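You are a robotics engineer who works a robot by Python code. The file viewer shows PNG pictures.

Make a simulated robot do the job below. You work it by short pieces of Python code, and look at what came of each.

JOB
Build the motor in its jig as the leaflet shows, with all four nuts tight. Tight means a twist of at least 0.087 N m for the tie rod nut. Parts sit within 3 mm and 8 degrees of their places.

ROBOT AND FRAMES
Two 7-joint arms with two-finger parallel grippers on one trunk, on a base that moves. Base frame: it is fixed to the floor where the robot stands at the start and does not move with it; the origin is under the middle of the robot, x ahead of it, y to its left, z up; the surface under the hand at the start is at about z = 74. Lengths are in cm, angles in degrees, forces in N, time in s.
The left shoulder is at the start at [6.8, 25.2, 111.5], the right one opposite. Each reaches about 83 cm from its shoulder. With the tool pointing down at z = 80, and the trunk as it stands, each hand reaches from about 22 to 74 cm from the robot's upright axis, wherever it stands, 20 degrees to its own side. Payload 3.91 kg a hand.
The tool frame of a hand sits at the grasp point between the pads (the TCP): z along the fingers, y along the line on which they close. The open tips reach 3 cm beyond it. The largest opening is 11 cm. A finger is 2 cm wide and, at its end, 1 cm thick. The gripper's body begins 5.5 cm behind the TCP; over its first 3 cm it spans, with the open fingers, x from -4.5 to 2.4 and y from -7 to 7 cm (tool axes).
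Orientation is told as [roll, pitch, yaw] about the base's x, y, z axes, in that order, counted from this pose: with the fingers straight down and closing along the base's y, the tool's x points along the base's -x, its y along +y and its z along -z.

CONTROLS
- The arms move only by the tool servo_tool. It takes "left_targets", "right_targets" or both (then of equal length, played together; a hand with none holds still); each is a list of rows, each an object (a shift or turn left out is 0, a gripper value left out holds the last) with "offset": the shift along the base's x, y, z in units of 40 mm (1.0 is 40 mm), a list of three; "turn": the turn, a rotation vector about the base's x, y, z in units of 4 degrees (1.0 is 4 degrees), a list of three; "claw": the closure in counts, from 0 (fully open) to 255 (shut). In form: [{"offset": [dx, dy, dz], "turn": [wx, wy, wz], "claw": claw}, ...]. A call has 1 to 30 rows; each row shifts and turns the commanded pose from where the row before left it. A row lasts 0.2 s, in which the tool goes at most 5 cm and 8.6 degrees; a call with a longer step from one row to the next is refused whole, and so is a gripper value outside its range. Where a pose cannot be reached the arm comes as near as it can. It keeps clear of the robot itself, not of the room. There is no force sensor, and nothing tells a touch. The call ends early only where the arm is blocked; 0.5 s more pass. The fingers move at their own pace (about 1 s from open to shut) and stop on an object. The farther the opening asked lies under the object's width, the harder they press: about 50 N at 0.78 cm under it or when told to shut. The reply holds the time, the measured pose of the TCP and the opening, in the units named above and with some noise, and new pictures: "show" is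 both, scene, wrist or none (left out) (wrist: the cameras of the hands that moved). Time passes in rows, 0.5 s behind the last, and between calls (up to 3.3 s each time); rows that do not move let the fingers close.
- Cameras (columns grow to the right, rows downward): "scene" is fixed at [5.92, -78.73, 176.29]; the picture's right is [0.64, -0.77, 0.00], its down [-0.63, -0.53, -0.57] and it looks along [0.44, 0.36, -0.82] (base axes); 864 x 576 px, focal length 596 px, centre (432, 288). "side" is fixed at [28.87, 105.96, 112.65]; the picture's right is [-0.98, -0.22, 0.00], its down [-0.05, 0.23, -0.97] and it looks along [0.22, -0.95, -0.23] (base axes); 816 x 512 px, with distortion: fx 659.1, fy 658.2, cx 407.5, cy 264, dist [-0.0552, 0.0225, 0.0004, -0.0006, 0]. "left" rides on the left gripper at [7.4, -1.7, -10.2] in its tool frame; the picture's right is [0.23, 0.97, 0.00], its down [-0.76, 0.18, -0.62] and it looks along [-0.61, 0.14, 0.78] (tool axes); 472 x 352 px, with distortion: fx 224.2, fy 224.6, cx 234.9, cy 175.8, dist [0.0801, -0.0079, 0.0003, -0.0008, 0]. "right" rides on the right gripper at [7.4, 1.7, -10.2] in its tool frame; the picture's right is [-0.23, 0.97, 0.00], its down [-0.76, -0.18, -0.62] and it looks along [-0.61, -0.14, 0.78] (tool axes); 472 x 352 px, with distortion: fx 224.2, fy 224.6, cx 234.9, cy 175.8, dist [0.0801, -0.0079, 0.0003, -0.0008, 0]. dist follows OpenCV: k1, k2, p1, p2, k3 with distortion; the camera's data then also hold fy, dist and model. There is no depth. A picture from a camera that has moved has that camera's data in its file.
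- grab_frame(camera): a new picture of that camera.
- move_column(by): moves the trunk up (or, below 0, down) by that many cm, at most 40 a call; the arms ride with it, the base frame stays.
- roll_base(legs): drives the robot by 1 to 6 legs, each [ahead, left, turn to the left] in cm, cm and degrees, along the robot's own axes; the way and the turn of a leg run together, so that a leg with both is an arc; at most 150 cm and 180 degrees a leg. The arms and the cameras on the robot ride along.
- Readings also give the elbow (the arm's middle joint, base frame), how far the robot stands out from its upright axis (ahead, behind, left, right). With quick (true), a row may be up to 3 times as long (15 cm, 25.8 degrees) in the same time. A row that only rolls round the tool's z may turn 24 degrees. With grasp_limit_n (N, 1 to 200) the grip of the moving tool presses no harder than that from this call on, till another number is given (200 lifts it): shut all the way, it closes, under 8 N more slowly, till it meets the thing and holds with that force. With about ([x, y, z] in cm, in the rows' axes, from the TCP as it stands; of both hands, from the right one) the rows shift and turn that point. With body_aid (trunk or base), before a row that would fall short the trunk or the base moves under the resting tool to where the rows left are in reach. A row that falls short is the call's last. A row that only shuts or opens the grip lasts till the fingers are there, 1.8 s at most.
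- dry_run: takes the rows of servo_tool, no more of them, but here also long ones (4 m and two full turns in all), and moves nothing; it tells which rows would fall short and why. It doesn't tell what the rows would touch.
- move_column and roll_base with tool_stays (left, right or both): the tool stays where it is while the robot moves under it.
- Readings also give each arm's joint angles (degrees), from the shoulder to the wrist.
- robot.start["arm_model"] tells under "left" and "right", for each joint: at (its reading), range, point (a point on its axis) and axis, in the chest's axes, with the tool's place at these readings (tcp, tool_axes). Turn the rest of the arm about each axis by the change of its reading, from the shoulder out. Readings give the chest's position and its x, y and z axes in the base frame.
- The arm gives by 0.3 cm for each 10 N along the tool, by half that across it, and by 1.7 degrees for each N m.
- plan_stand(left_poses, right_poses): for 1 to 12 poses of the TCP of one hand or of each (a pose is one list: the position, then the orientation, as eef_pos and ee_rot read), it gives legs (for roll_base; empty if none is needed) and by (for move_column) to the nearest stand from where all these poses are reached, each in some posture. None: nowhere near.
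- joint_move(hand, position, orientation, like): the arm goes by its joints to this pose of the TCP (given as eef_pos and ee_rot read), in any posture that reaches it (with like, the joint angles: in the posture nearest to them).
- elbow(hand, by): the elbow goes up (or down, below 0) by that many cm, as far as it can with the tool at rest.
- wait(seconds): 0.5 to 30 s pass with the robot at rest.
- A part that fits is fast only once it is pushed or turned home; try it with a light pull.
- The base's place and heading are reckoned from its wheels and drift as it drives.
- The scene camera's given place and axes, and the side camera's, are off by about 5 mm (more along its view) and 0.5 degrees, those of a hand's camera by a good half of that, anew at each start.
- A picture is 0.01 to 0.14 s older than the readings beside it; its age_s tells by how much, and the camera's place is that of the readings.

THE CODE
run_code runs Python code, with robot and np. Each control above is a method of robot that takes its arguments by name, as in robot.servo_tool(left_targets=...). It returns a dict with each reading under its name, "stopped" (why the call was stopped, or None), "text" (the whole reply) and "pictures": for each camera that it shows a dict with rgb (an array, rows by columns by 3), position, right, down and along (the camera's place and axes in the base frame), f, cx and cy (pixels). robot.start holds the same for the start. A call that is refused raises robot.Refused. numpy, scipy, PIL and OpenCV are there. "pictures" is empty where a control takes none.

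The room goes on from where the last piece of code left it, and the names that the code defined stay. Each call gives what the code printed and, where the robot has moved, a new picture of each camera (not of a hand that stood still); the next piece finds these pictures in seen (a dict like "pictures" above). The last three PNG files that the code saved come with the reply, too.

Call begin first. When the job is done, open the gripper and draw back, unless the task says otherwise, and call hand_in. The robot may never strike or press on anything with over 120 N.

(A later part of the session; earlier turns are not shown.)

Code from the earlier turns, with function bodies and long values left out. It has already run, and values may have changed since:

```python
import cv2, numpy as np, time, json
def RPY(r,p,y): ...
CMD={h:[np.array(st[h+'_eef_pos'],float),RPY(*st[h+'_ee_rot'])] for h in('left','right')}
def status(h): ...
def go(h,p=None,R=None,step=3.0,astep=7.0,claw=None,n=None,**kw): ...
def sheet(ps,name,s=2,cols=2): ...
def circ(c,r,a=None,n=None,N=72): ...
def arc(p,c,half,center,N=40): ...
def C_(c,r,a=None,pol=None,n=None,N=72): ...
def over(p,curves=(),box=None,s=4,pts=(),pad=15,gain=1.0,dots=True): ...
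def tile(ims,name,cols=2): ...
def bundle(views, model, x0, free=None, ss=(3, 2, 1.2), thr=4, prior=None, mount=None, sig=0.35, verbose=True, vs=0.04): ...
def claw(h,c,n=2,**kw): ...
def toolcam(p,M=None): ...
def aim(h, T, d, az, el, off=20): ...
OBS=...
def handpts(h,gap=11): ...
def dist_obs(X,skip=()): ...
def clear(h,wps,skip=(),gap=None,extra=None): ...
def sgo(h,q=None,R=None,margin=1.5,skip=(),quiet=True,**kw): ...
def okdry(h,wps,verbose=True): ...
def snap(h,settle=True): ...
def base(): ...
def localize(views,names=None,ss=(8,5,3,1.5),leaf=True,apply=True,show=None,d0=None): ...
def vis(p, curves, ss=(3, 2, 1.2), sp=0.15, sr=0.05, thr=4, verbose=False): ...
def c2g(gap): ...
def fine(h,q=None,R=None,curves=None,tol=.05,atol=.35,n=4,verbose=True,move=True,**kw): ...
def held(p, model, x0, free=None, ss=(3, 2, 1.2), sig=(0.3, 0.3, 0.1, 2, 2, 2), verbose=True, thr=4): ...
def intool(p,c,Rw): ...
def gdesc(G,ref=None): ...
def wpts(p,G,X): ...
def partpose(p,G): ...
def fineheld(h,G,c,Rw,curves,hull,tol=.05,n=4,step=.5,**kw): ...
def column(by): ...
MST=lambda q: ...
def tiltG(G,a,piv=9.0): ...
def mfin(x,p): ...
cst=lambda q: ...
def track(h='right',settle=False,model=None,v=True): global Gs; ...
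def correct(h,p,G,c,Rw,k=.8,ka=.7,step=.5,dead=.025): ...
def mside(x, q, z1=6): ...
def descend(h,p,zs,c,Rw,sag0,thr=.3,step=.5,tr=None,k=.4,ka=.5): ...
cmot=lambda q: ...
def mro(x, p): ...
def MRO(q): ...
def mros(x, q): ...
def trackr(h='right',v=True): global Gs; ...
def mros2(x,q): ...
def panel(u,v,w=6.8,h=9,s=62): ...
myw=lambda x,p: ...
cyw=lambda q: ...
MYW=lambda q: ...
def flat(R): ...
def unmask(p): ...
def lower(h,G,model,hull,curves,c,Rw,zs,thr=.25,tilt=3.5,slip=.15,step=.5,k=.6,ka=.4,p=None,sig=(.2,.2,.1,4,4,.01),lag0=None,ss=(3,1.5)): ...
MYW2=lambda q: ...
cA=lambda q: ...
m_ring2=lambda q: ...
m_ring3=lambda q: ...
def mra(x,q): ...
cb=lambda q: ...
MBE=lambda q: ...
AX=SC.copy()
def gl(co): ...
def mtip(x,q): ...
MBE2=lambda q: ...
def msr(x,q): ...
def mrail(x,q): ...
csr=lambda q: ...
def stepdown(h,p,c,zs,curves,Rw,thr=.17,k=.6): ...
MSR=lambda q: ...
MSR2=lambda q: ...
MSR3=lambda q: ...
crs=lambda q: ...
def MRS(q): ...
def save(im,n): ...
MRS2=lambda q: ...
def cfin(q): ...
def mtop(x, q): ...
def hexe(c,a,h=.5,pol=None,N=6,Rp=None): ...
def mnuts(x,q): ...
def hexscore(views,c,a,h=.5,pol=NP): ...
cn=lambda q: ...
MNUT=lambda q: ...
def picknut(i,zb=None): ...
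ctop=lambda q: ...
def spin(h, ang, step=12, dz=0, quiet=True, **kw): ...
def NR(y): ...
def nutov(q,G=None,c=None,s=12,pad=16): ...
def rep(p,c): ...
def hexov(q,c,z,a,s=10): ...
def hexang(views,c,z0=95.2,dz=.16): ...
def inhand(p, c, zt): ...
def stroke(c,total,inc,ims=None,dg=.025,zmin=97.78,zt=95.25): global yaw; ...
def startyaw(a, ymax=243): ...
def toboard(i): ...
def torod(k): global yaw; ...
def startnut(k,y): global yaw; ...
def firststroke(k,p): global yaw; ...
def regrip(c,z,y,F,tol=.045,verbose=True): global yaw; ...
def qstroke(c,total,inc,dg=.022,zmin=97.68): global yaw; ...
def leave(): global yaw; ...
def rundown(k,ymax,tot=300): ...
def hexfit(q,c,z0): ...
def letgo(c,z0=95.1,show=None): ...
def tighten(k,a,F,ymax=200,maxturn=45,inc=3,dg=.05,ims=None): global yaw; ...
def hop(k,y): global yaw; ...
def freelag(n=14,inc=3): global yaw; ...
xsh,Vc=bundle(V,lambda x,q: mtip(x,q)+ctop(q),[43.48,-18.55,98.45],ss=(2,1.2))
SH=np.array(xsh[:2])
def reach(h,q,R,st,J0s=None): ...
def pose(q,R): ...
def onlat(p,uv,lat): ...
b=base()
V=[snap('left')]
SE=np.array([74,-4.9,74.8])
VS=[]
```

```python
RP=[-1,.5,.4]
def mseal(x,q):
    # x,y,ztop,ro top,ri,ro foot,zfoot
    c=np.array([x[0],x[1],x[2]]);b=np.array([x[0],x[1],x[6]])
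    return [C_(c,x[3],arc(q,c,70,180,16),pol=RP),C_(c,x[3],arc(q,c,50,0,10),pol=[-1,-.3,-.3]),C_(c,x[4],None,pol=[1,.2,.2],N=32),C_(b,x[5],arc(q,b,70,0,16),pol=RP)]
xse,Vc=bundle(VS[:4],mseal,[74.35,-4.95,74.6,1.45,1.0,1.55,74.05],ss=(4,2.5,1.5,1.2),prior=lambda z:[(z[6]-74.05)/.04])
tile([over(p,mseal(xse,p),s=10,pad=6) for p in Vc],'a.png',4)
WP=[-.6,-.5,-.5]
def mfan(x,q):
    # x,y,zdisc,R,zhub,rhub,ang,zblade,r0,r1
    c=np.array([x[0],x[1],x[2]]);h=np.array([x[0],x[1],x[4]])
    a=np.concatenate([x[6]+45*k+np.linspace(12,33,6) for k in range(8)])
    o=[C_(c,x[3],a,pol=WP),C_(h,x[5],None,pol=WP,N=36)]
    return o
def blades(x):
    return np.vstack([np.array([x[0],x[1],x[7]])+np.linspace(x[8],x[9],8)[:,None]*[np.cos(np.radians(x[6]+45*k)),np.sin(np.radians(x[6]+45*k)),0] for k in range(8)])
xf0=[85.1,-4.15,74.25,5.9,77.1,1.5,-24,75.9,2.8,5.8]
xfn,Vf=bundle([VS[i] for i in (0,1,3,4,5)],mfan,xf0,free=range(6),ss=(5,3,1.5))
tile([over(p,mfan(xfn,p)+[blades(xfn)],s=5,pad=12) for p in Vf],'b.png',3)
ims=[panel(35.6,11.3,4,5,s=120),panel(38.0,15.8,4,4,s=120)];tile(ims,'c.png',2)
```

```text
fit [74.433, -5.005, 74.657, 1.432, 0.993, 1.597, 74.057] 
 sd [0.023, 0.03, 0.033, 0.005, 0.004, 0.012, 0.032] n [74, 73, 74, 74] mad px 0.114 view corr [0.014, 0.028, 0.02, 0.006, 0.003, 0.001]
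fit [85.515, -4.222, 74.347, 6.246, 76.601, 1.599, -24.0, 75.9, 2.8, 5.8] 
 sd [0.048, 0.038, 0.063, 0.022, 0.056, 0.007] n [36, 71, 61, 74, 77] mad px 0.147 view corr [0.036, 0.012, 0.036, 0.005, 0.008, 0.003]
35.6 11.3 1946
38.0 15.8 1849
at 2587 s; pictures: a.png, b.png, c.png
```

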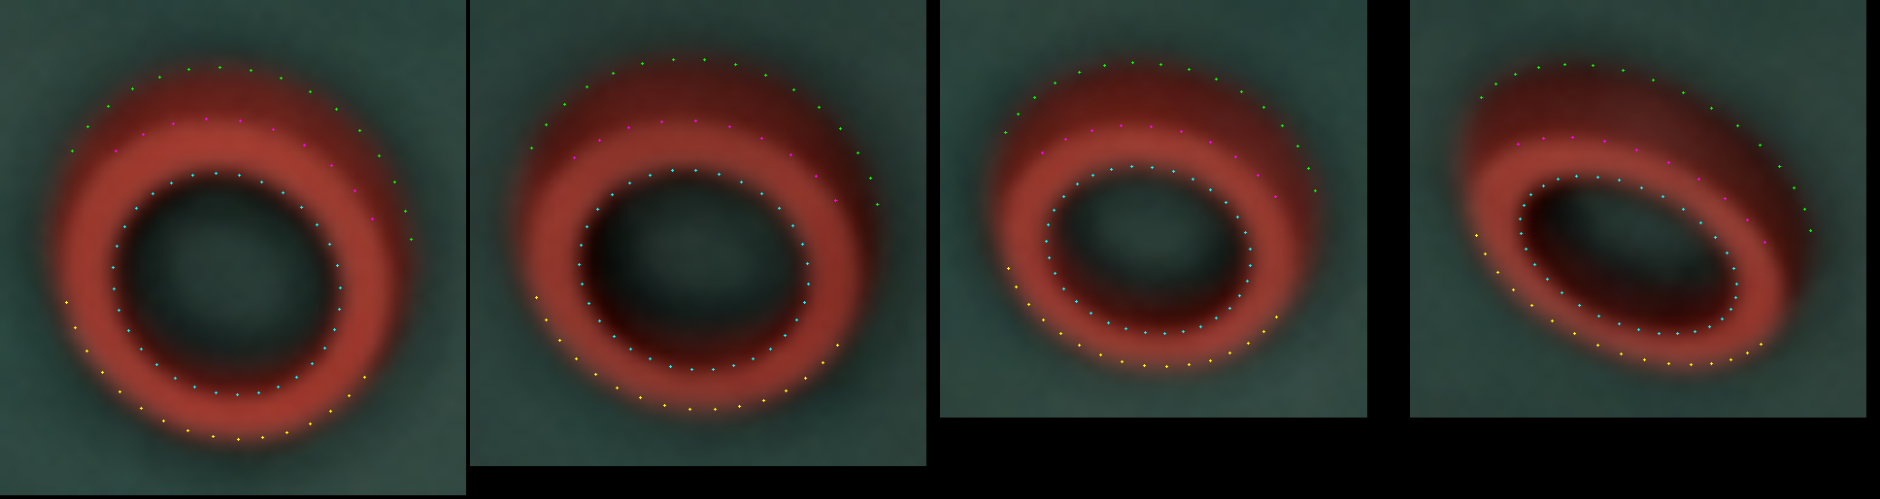

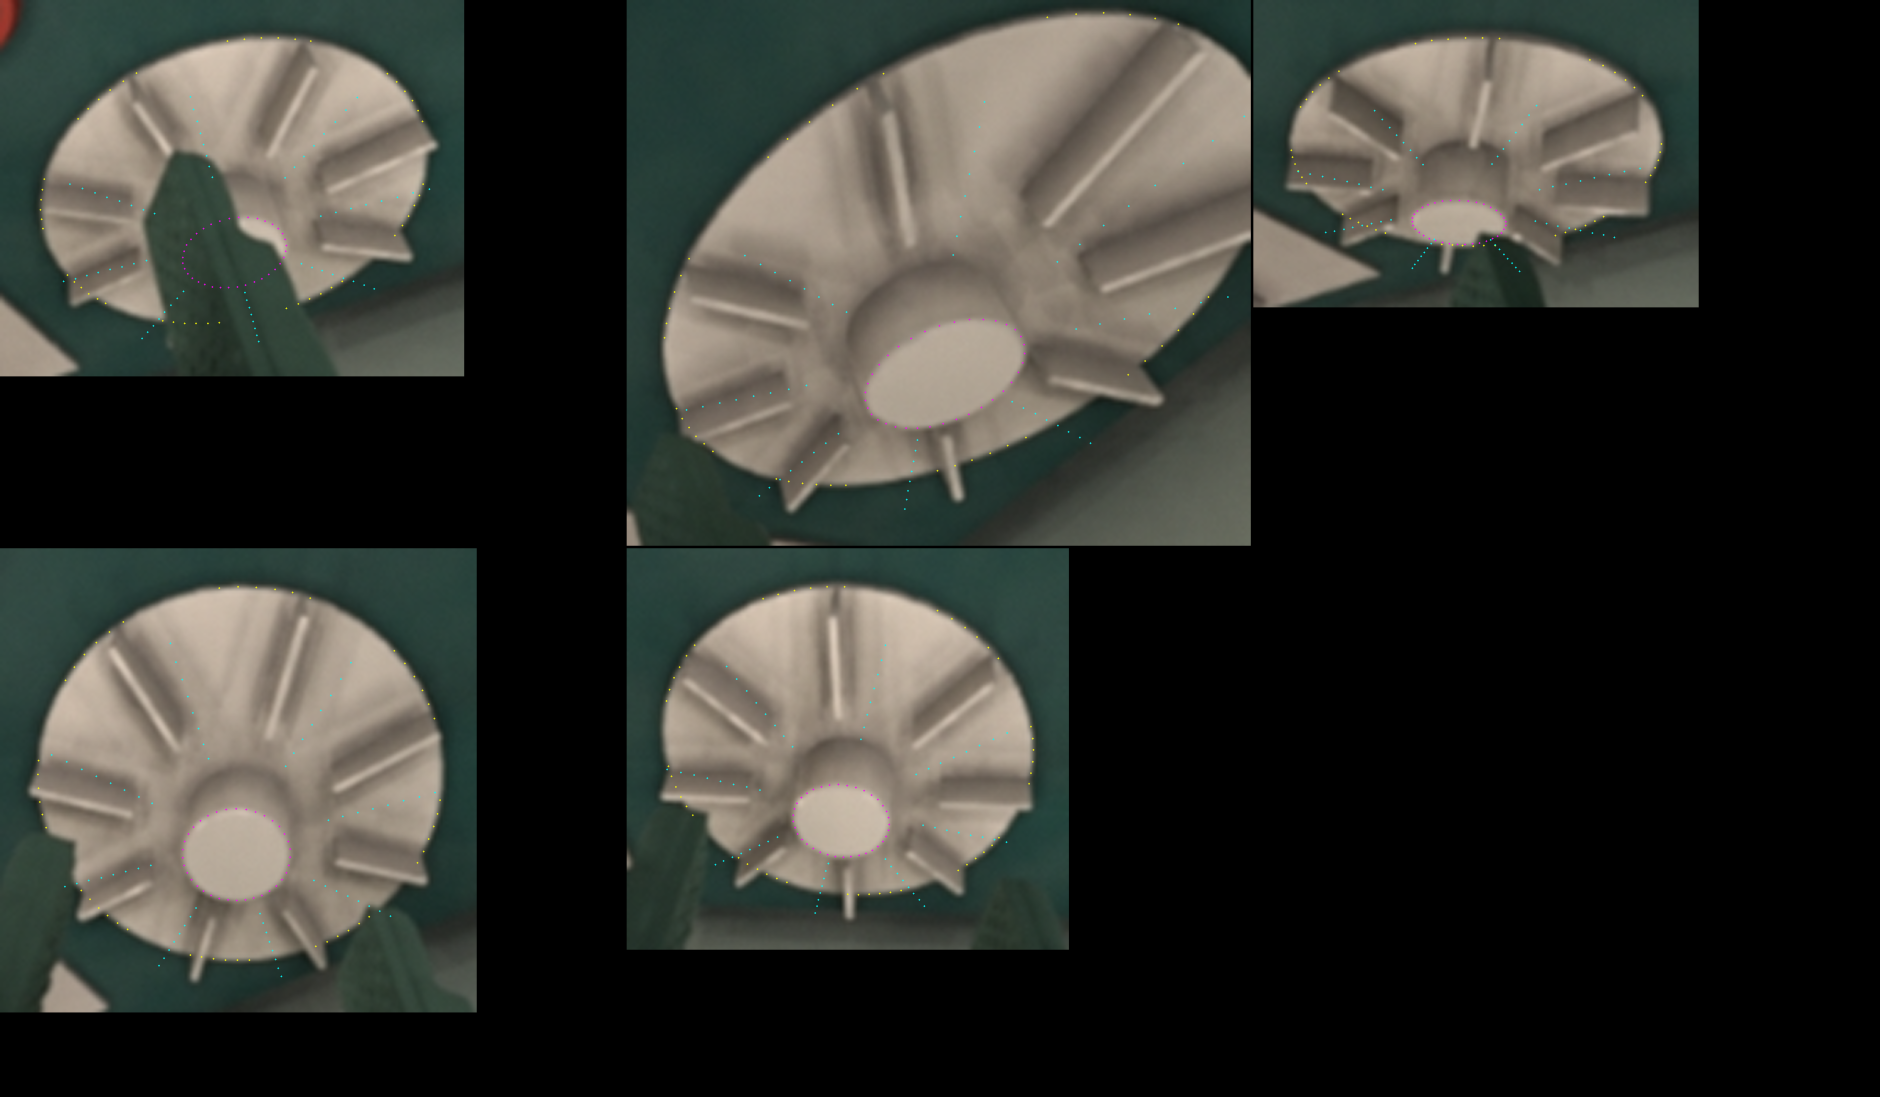

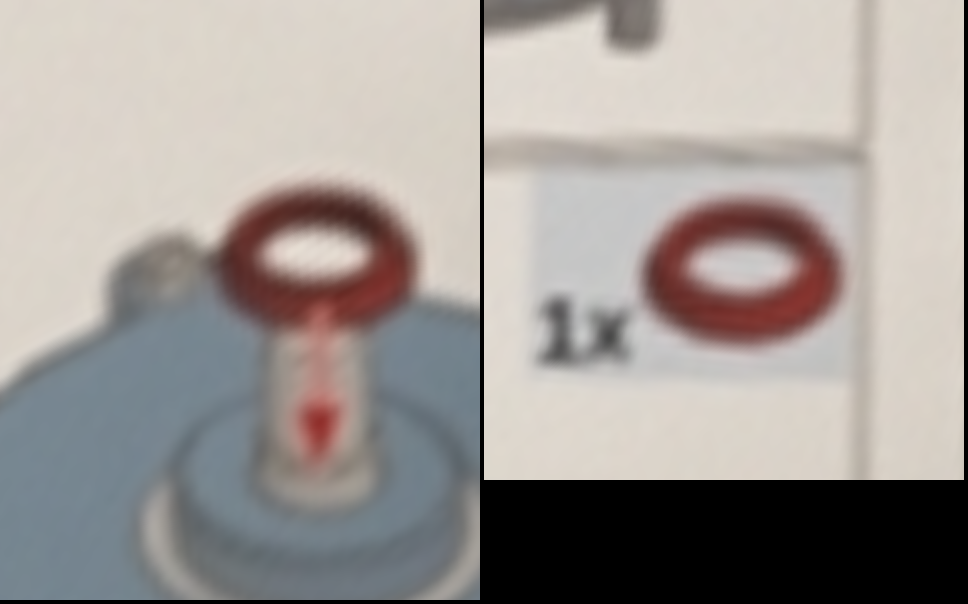

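```python
OBS['fan']=('c',xfn[0],xfn[1],6.3,76.7)
cse=lambda q: mseal(xse,q)
SE=xse[:3].copy();RS=NR(-85)
sgo('left',[76,0,92],NR(-70));claw('left',c2g(4.2),grasp_limit_n=200)
sgo('left',[*SE[:2],84],RS)
p=fine('left',[*SE[:2],79.5],RS,curves=cse,step=1.0,tol=.05,n=3);ims=[over(p,cse(p),s=7,pad=22)]
print(clear('left',[([*SE[:2],77.05],RS)],('table',)))
p,hit=stepdown('left',p,SE,[78.4,77.7,77.35,77.2,77.1,77.0,76.9,76.8,76.7],cse,RS,thr=.15);ims.append(over(p,cse(p),s=7,pad=22))
zt=p['T'][2];print(zt,hit)
go('left',CMD['left'][0]+[0,0,.7],quiet=True);p=vis(snap('left'),cse,sp=.1);print(p['T'])
tile(ims,'a.png',2)
```

```text
fine left [74.43 -5.   79.5 ] err [0.006, -0.006, 0.014] [ 0.08 -0.17  0.12] it 1 mad 0.16 n 74 [93.6, 51.8, -89.9, 83.1, 78.7, -72.6, -29.9] [55.16, 17.63, 108.11]
(1.8, 'fan')
z 78.36 off [ 0.06 -0.12] [ 0.14 -0.08  0.14] lag [ 0.06 -0.12 -0.04]
z 77.71 off [ 0.01 -0.04] [ 0.11 -0.16  0.09] lag [ 0.05 -0.11 -0.02]
z 77.39 off [-0.07  0.06] [ 0.09 -0.11  0.09] lag [-0.04 -0.03  0.02]
z 77.19 off [-0.   -0.02] [ 0.12 -0.14  0.13] lag [-0.01 -0.07  0.  ]
z 77.06 off [-0.   -0.03] [ 0.11 -0.14  0.12] lag [-0.01 -0.1  -0.04]
z 77.11 off [0.07 0.05] [ 0.12 -0.12  0.07] lag [ 0.06 -0.03  0.07]
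z 77.03 off [0.08 0.05] [ 0.06 -0.04  0.15] lag [0.11 0.   0.2 ]
CONTACT
77.02835748716387 True
[74.41 -5.01 77.56]
at 2603 s; pictures: scene, left, side, a.png
```

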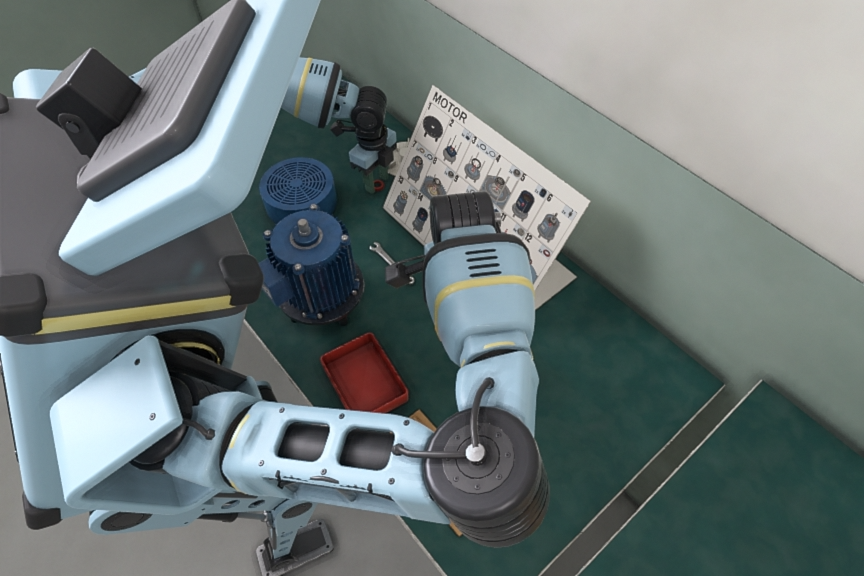

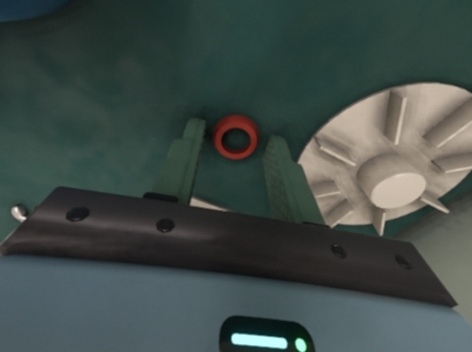

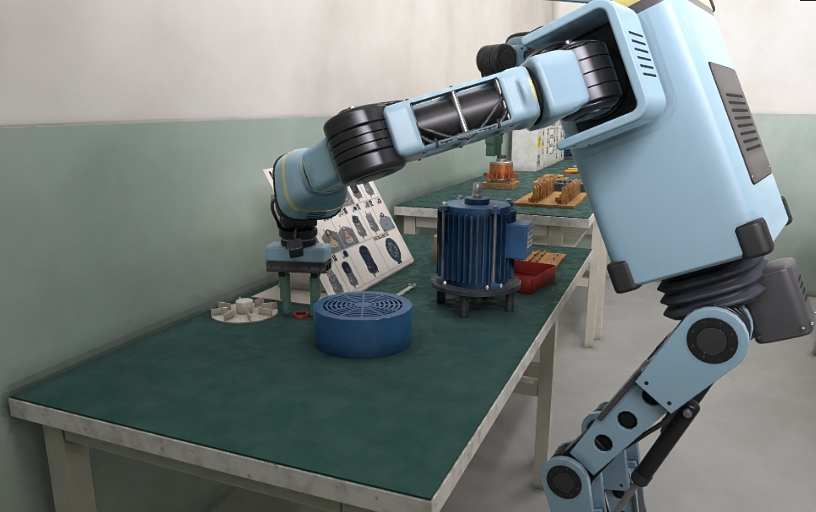

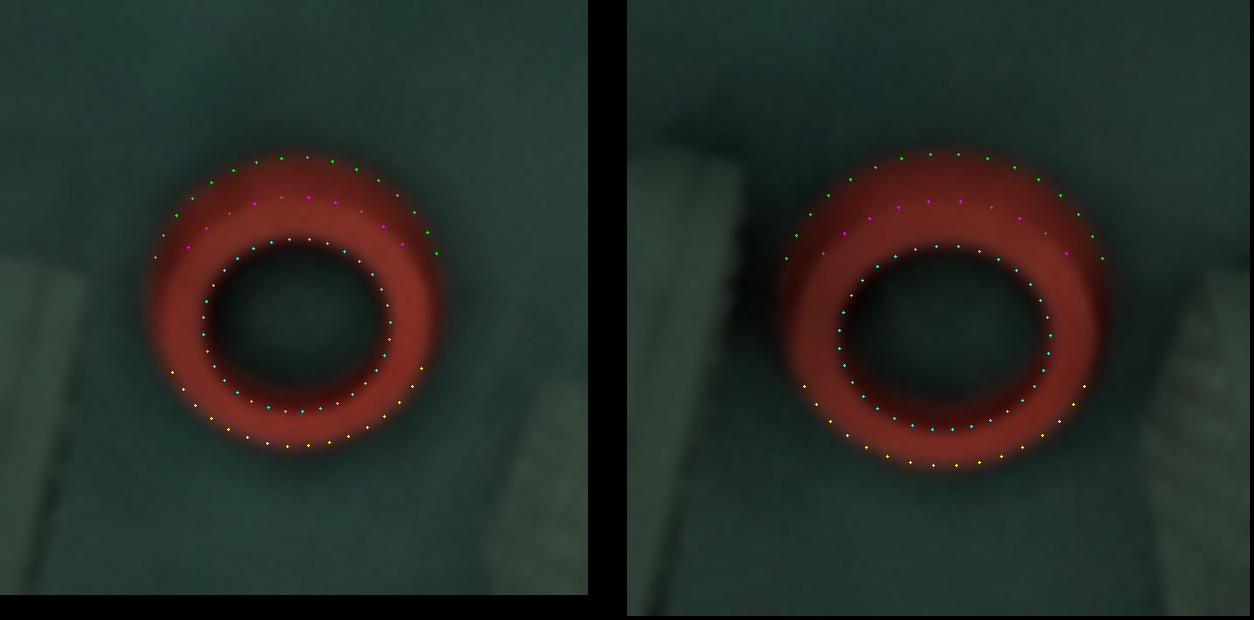

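```python
p,hit=stepdown('left',p,SE,[77.3,77.11],cse,RS,thr=.2)
if p['T'][2]>77.16: p,hit=stepdown('left',p,SE,[77.11],cse,RS,thr=.2)
GS=intool(p,SE,np.eye(3));gdesc(GS)
print(claw('left',255,n=4,grasp_limit_n=12))
xs0=np.array([0,0,0,xse[3],xse[4],xse[5],xse[6]-xse[2]]);MSEAL=lambda q: mseal(xs0,q)
p1=snap('left');G1,_=held(unmask(p1),MSEAL,GS,sig=(.2,.2,.1,4,4,.01))
go('left',CMD['left'][0]+[0,0,.8],step=.2,quiet=True);go('left',CMD['left'][0]+[0,0,3],step=1,quiet=True)
p2=snap('left');G2,_=held(unmask(p2),MSEAL,G1,sig=(.2,.2,.1,4,4,.01));gdesc(G2);print(p2['gap'])
def ovG(p,G,model,s=7,pad=20): 
    tc=toolcam(p);q=dict(tc);q['position']=G[1].T@(tc['position']-G[0])
    return over(p,[wpts(p,G,c[0]) for c in model(q)],s=s,pad=pad)
tile([ovG(p1,G1,MSEAL),ovG(p2,G2,MSEAL)],'a.png',2)
```

```text
z 77.24 off [0.06 0.06] [ 0.16 -0.18  0.17] lag [ 0.07  0.   -0.03]
z 77.15 off [-0.03 -0.  ] [ 0.1  -0.21  0.15] lag [ 0.02 -0.02  0.01]
  t [-0.005, 0.019, 2.493] axis in tool [0.09, 0.22] lug az 95.15
3.12
held t [0.026, -0.018, 2.431] rot vs nominal [0.13 1.   0.  ] n 70 mad 0.16
held t [0.035, -0.018, 2.412] rot vs nominal [ 0.23  0.08 -0.  ] n 61 mad 0.2
  t [0.035, -0.018, 2.412] axis in tool [-0.38, 1.25] lug az 95.15
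3.12
at 2610 s; pictures: scene, left, side, a.png
```

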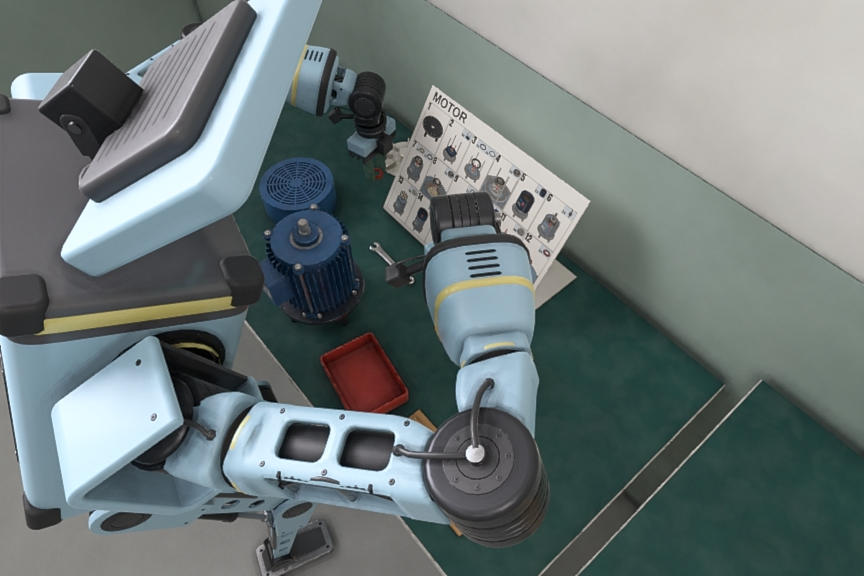

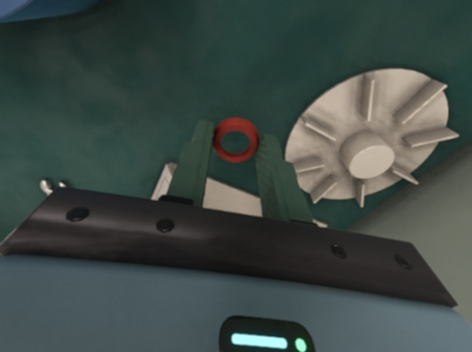

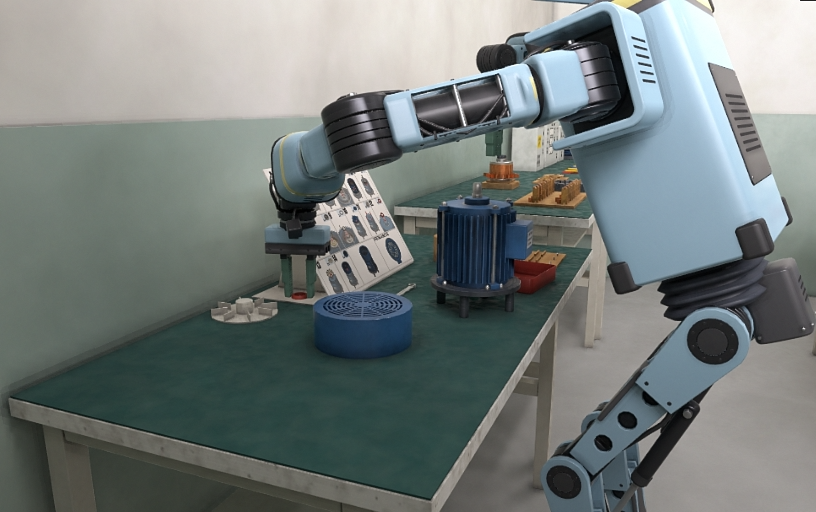

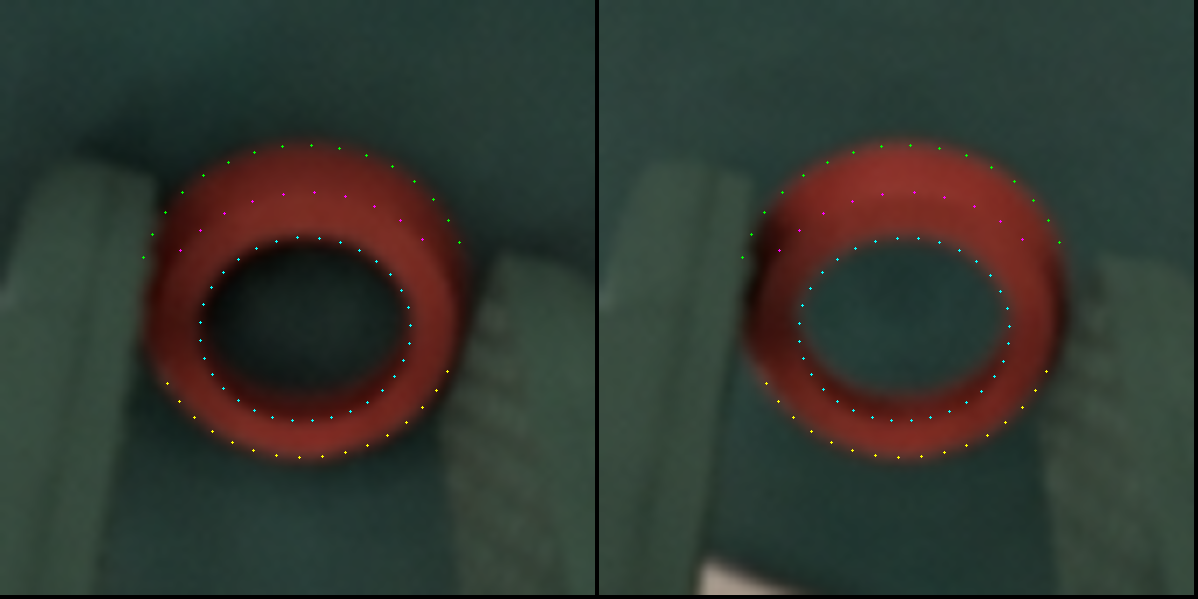

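```python
GS=(G2[0]*.7+GS[0]*.3,GS[1])
sgo('left',[72,0,92],RS,step=2);sgo('left',[62,-2,105],RS,step=2)
column(6)
sgo('left',[*SH,105],RS,step=2);status('left')
for az,d in ((80,32),(60,32),(100,32),(70,36)):
    q,R=aim('right',[*AX,97],d,az,14);ok=okdry('right',[(np.array([48,-48,108.]),RPY(0,-25,30)),(q,R)]);print(az,np.round(q,1),ok)
    if ok: break
if ok:
    sgo('right',[48,-48,108],RPY(0,-25,30));sgo('right',q,R);status('right');claw('right',0)
pl=snap('left');G3,_=held(unmask(pl),MSEAL,GS,sig=(.2,.2,.1,4,4,.01));gdesc(G3)
sheet([pl,snap('right')],'a.png')
```

```text
column None [12.55, -18.78, 123.33] [105.0, 68.3, -88.4, 116.1, 91.2, -91.8, -15.1] [123.2, 42.5, -112.3, 113.6, 98.8, -76.0, 67.1]
left pos [ 43.28 -18.51 104.99] rpy [  0.3  -0.1 -84.9] gap 3.12 err [-0.19  0.06 -0.01] [-0.07 -0.31  0.04] J [104.9, 36.8, -87.2, 136.2, 91.8, -91.9, 36.5] t 2619.0
80 [ 39.5 -36.3 105.2] True
right pos [ 39.23 -36.45 105.36] rpy [ -0.6 -56.2  80.4] gap 2.12 err [-0.26 -0.11  0.18] [ 0.14 -0.36 -0.16] J [94.8, 53.8, -92.6, 127.4, 117.1, -38.7, -48.0] t 2623.4
held t [-0.005, -0.006, 2.423] rot vs nominal [ 2.58  2.48 -0.  ] n 58 mad 0.22
  t [-0.005, -0.006, 2.423] axis in tool [-2.71, 2.46] lug az 95.1
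at 2626 s; pictures: scene, right, left, side, a.png
```

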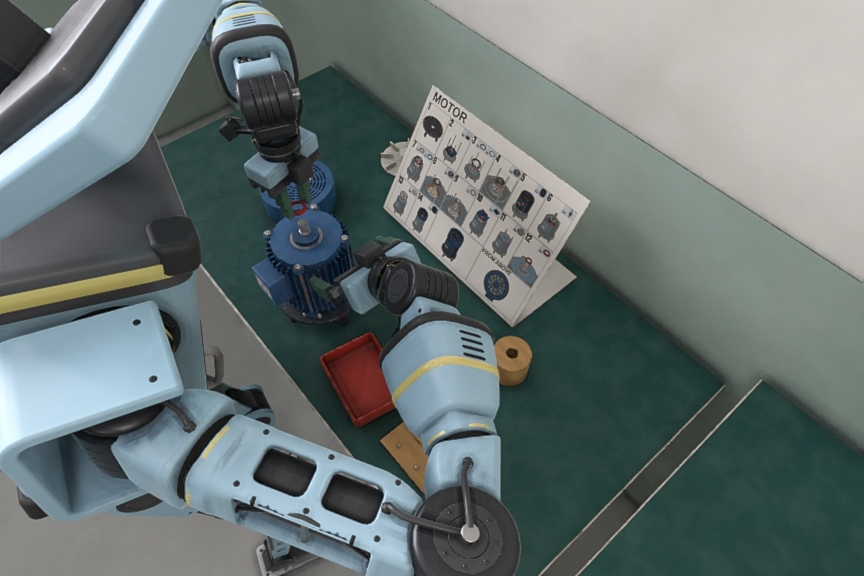

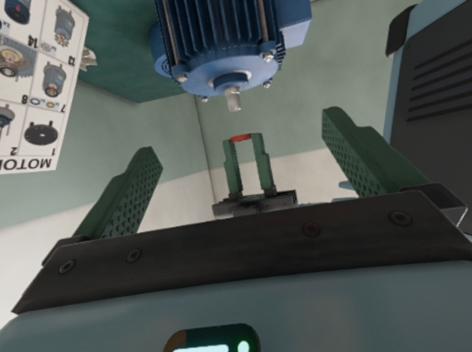

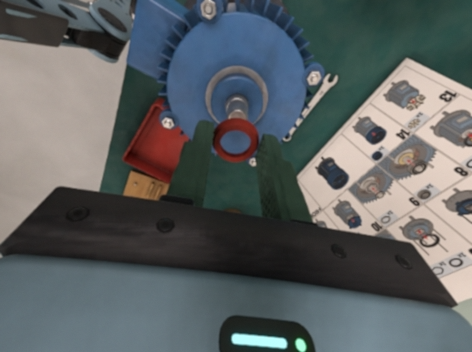

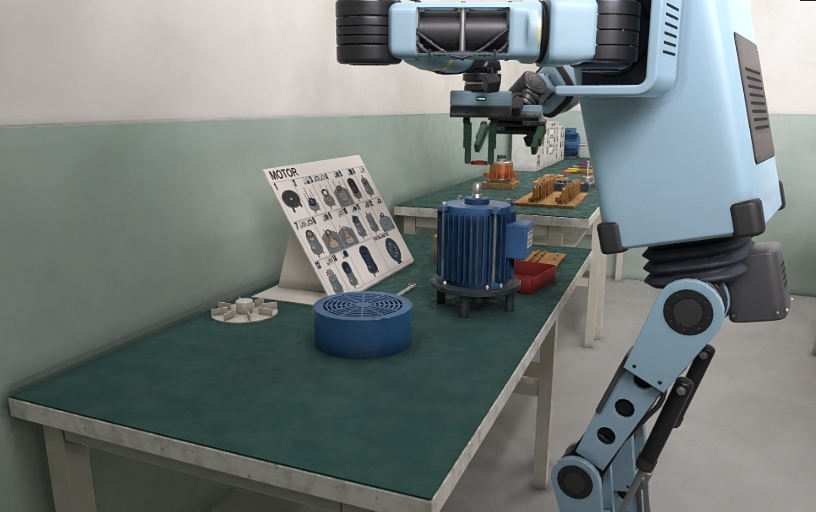

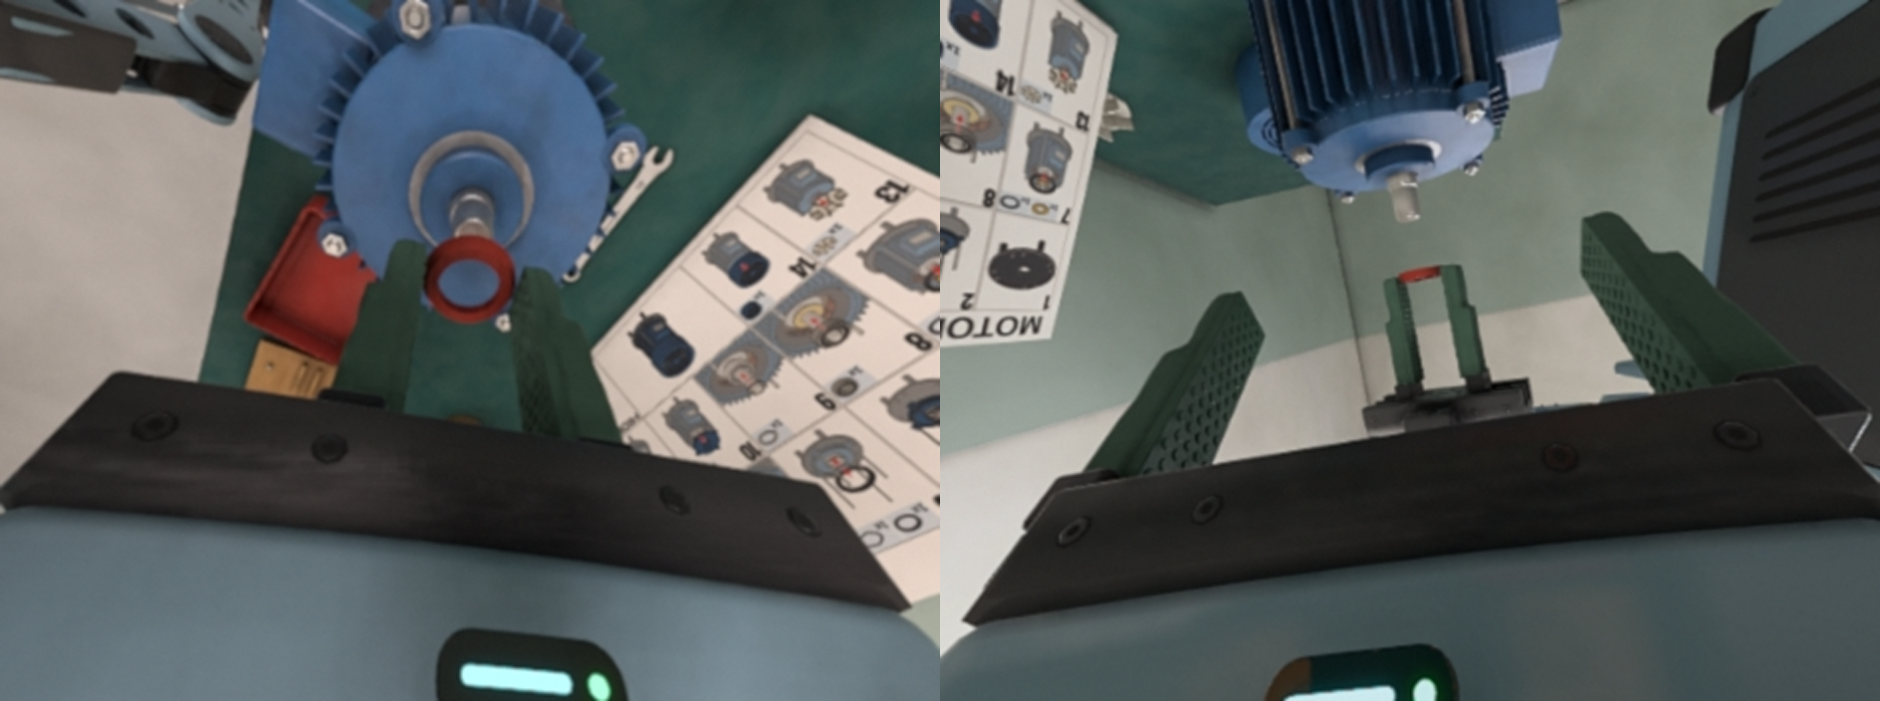

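```python
def red(p):
    q=dict(p);f=p['rgb'].astype(np.float32);r=f[...,0]/(f.sum(2)+12);g=np.clip((r-.25)*600,0,255);q['rgb']=np.repeat(g[...,None],3,2).astype(np.uint8);return q
MS2=lambda q:(lambda c,b:[C_(c,xs0[3],arc(q,c,70,180,16),pol=[-.3]*3),C_(c,xs0[4],arc(q,c,70,0,14),pol=[.3]*3),C_(b,xs0[4],arc(q,b,50,180,12),pol=[.3]*3),C_(b,xs0[5],arc(q,b,70,0,16),pol=[-.3]*3)])(np.zeros(3),np.array([0,0,xs0[6]]))
for q in (p2,pl):
    G,_=held(red(unmask(q)),MS2,GS,sig=(.2,.2,.1,4,4,.01));gdesc(G)
pr=snap('right');pc,pR=partpose(pl,GS)
box=(205,108,268,172)
tile([over(red(p2),[],box=box,s=9),over(red(pl),[],box=box,s=9),over(pr,[circ(pc,1.43),circ(pc-[0,0,.6],1.6)],s=12,pad=12)],'a.png',3)
```

```text
held t [0.007, -0.021, 2.415] rot vs nominal [ 0.13 -1.7  -0.  ] n 49 mad 0.48
  t [0.007, -0.021, 2.415] axis in tool [0.11, -1.48] lug az 95.15
held t [-0.037, 0.054, 2.524] rot vs nominal [-10.25  -1.18   0.  ] n 43 mad 0.4
  t [-0.037, 0.054, 2.524] axis in tool [10.34, -0.04] lug az 95.04
at 2627 s; pictures: scene, side, a.png
```

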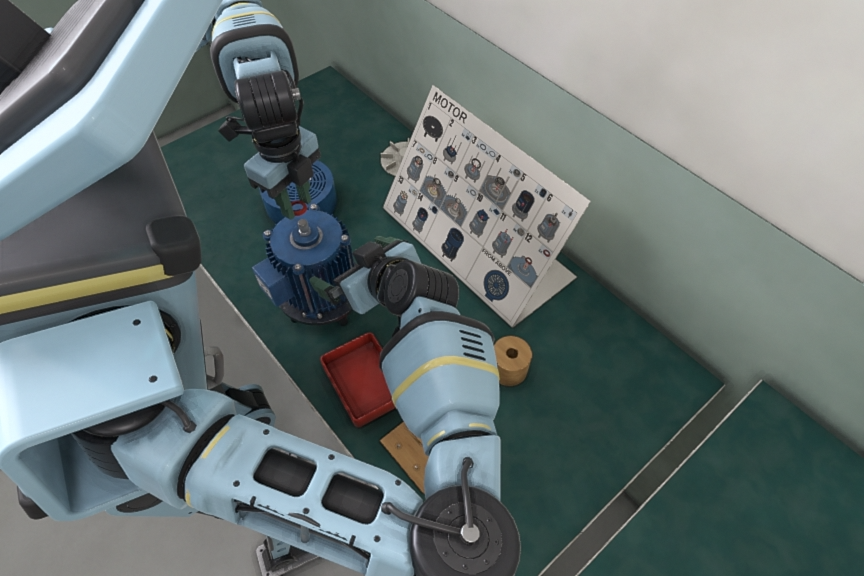

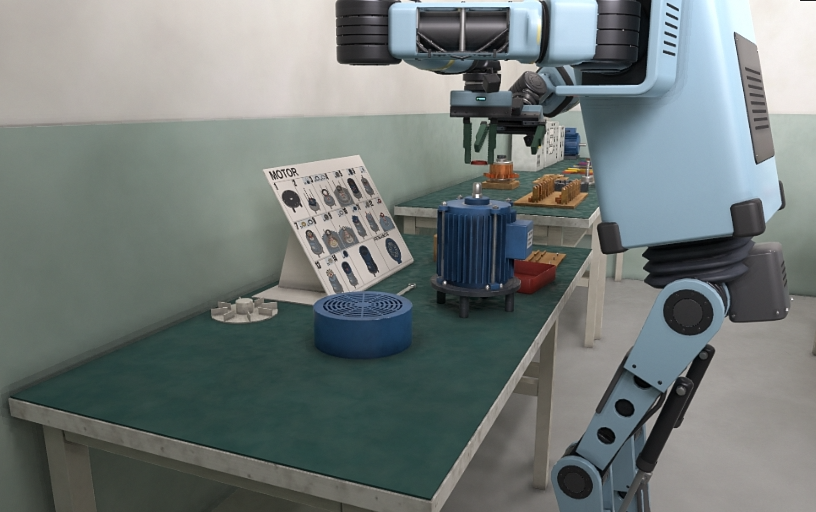

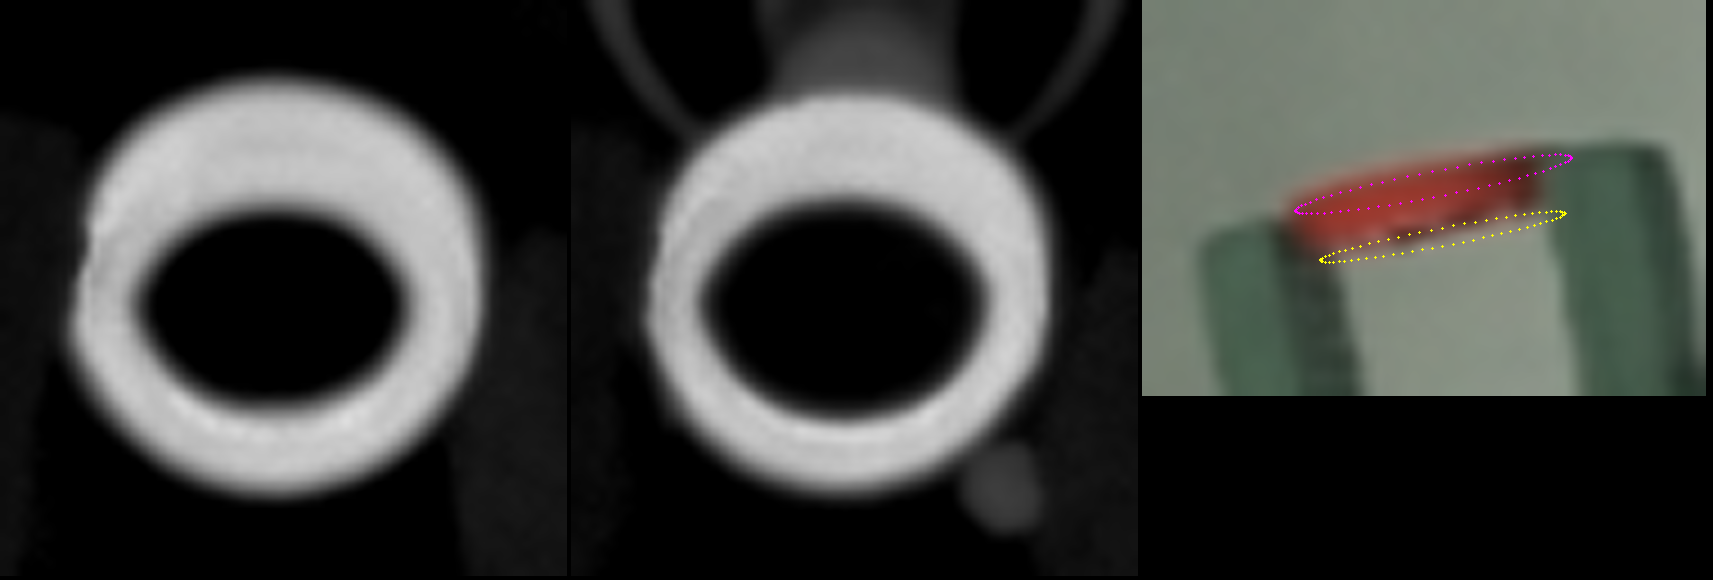

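```python
MS3=lambda q:(lambda c,b:[C_(c,xs0[3],arc(q,c,70,180,16),pol=[-1,.5,.5]),C_(c,xs0[4],arc(q,c,70,0,14),pol=[1,-.5,-.5]),C_(b,xs0[5],arc(q,b,70,0,16),pol=[-1,.5,.5])])(np.zeros(3),np.array([0,0,xs0[6]]))
for q in (p1,p2,pl):
    G,_=held(unmask(q),MS3,GS,sig=(.2,.2,.1,4,4,.01),verbose=False);gdesc(G)
HS=[circ([0,0,0],1.7),np.vstack([circ([0,0,0],1.7),circ([0,0,-.6],1.75)])]
cm2=lambda q: ctop(q)
p=fineheld('left',GS,np.array([*SH,99.7]),np.eye(3),cm2,HS,tol=.04,step=.8)
ims=[ovG(p,GS,MS3,s=6),over(snap('right'),[],pts=[[*SH,96],[*SH,100]],s=7,pad=30)]
p,why=lower('left',GS,MS3,HS,cm2,np.array([*SH,0]),np.eye(3),[99.2,98.8,98.3,97.7,97.35],tilt=6,slip=.2)
ims+=[ovG(p,GS,MS3,s=6),over(snap('right'),[],pts=[[*SH,96],[*SH,100]],s=7,pad=30)]
tile(ims,'a.png',4)
```

```text
t [0.023, -0.017, 2.433] axis in tool [-0.68, 1.16] lug az 95.14
  t [0.024, -0.014, 2.462] axis in tool [0.16, 0.62] lug az 95.15
  t [-0.011, -0.026, 2.542] axis in tool [1.22, 0.73] lug az 95.15
part at [43.481, -18.578, 99.707] err [0.011, -0.017, 0.007] [ 0.07 -0.3  -0.09] it 1 d [ 0.04 -0.06 -0.07] mad 0.31 n 247  [101.1, 36.8, -90.6, 135.5, 85.8, -90.4, 35.9]
z 99.71 off [0.01, -0.02] tilt [-0.3, -0.1] in hand [-0.05, 0.0, 0.14] [0.2, -0.6] lag [-0.01, -0.0, 0.0] 3.12
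z 99.23 off [0.0, -0.02] tilt [-0.3, -0.1] in hand [-0.04, 0.0, 0.11] [0.7, -0.3] lag [-0.02, -0.01, 0.03] 3.12
z 98.80 off [-0.0, -0.01] tilt [-0.3, -0.1] in hand [-0.03, -0.0, 0.08] [0.9, 1.2] lag [-0.03, -0.01, 0.03] 3.12
z 98.28 off [-0.0, -0.01] tilt [-0.2, -0.1] in hand [-0.0, -0.01, 0.05] [1.0, 0.3] lag [-0.03, -0.02, 0.01] 3.12
z 97.71 off [0.01, -0.01] tilt [-0.3, -0.1] in hand [-0.0, -0.01, 0.05] [0.7, -1.0] lag [-0.02, -0.02, 0.02] 3.12
z 97.28 off [0.04, 0.02] tilt [-0.3, -0.2] in hand [0.01, -0.01, 0.01] [1.1, -0.6] lag [0.01, 0.01, -0.05] 3.12
at 2636 s; pictures: scene, left, side, a.png
```

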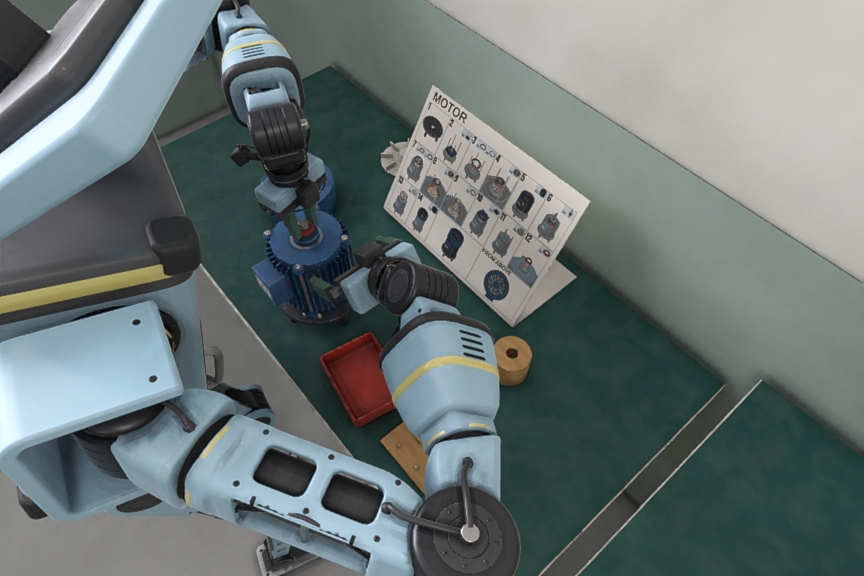

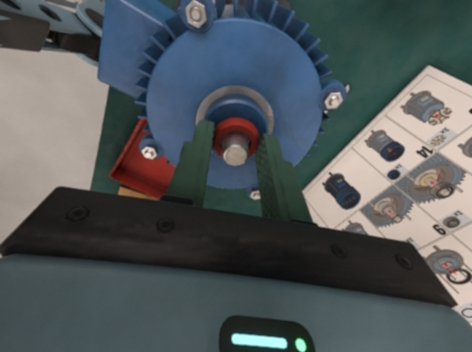

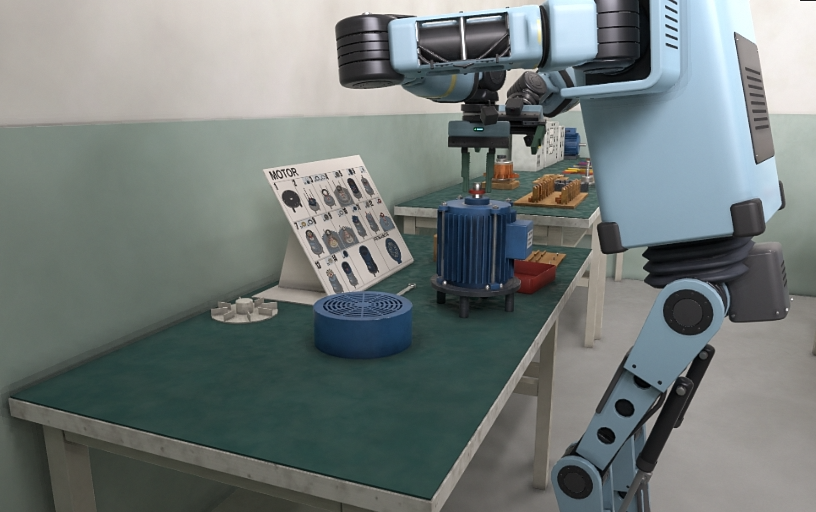

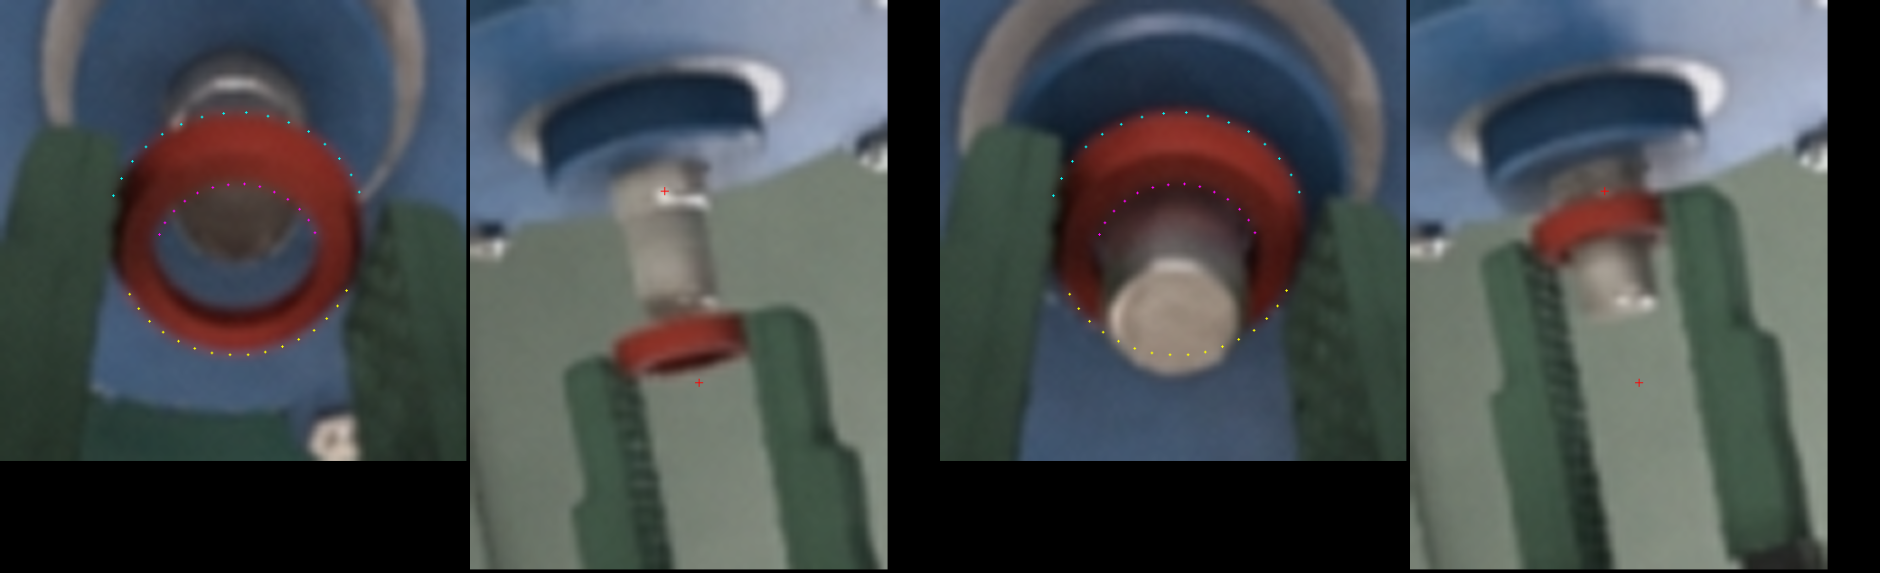

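```python
def obs(s=7): return over(snap('right'),[],pts=[[*SH,95],[*SH,99]],s=s,pad=30)
p,why=lower('left',GS,MS3,HS,cm2,np.array([*SH,0]),np.eye(3),[97.15,97.0,96.85,96.7,96.55,96.42,96.3,96.18,96.05],tilt=6,slip=.2,thr=.22)
tile([ovG(p,GS,MS3,s=6),obs()],'a.png',4)
```

```text
z 97.29 off [0.04, 0.02] tilt [-0.3, -0.2] in hand [0.01, -0.01, 0.02] [0.9, -0.2] lag [0.01, 0.01, -0.04] 3.12
z 97.14 off [0.02, 0.03] tilt [0.2, -0.1] in hand [0.02, -0.01, -0.02] [1.3, -0.1] lag [0.03, 0.04, -0.05] 3.12
z 96.94 off [0.01, 0.03] tilt [0.1, -0.1] in hand [0.0, -0.0, 0.03] [-0.8, -1.6] lag [0.03, 0.05, -0.11] 3.12
z 96.83 off [0.02, 0.03] tilt [0.2, -0.1] in hand [0.02, -0.01, -0.01] [-2.4, -3.3] lag [0.05, 0.07, -0.14] 3.12
z 96.77 off [0.02, 0.02] tilt [0.2, -0.1] in hand [0.01, -0.01, 0.0] [-0.3, -2.3] lag [0.06, 0.08, -0.07] 3.12
z 96.47 off [-0.03, -0.01] tilt [0.2, -0.1] in hand [-0.01, -0.0, 0.03] [0.2, -1.7] lag [0.03, 0.07, -0.15] 3.12
z 96.48 off [0.02, -0.04] tilt [0.2, -0.2] in hand [0.01, 0.0, 0.0] [0.1, -2.6] lag [0.06, 0.03, -0.09] 3.12
z 96.47 off [0.02, -0.04] tilt [0.1, -0.1] in hand [-0.01, -0.0, 0.03] [-0.5, -3.1] lag [0.07, 0.01, 0.08] 3.12
z 96.45 off [0.01, -0.04] tilt [-0.3, 0.2] in hand [0.01, 0.0, 0.0] [-0.1, -3.4] lag [0.06, -0.0, 0.35] 3.12
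CONTACT
at 2645 s; pictures: scene, left, side, a.png
```

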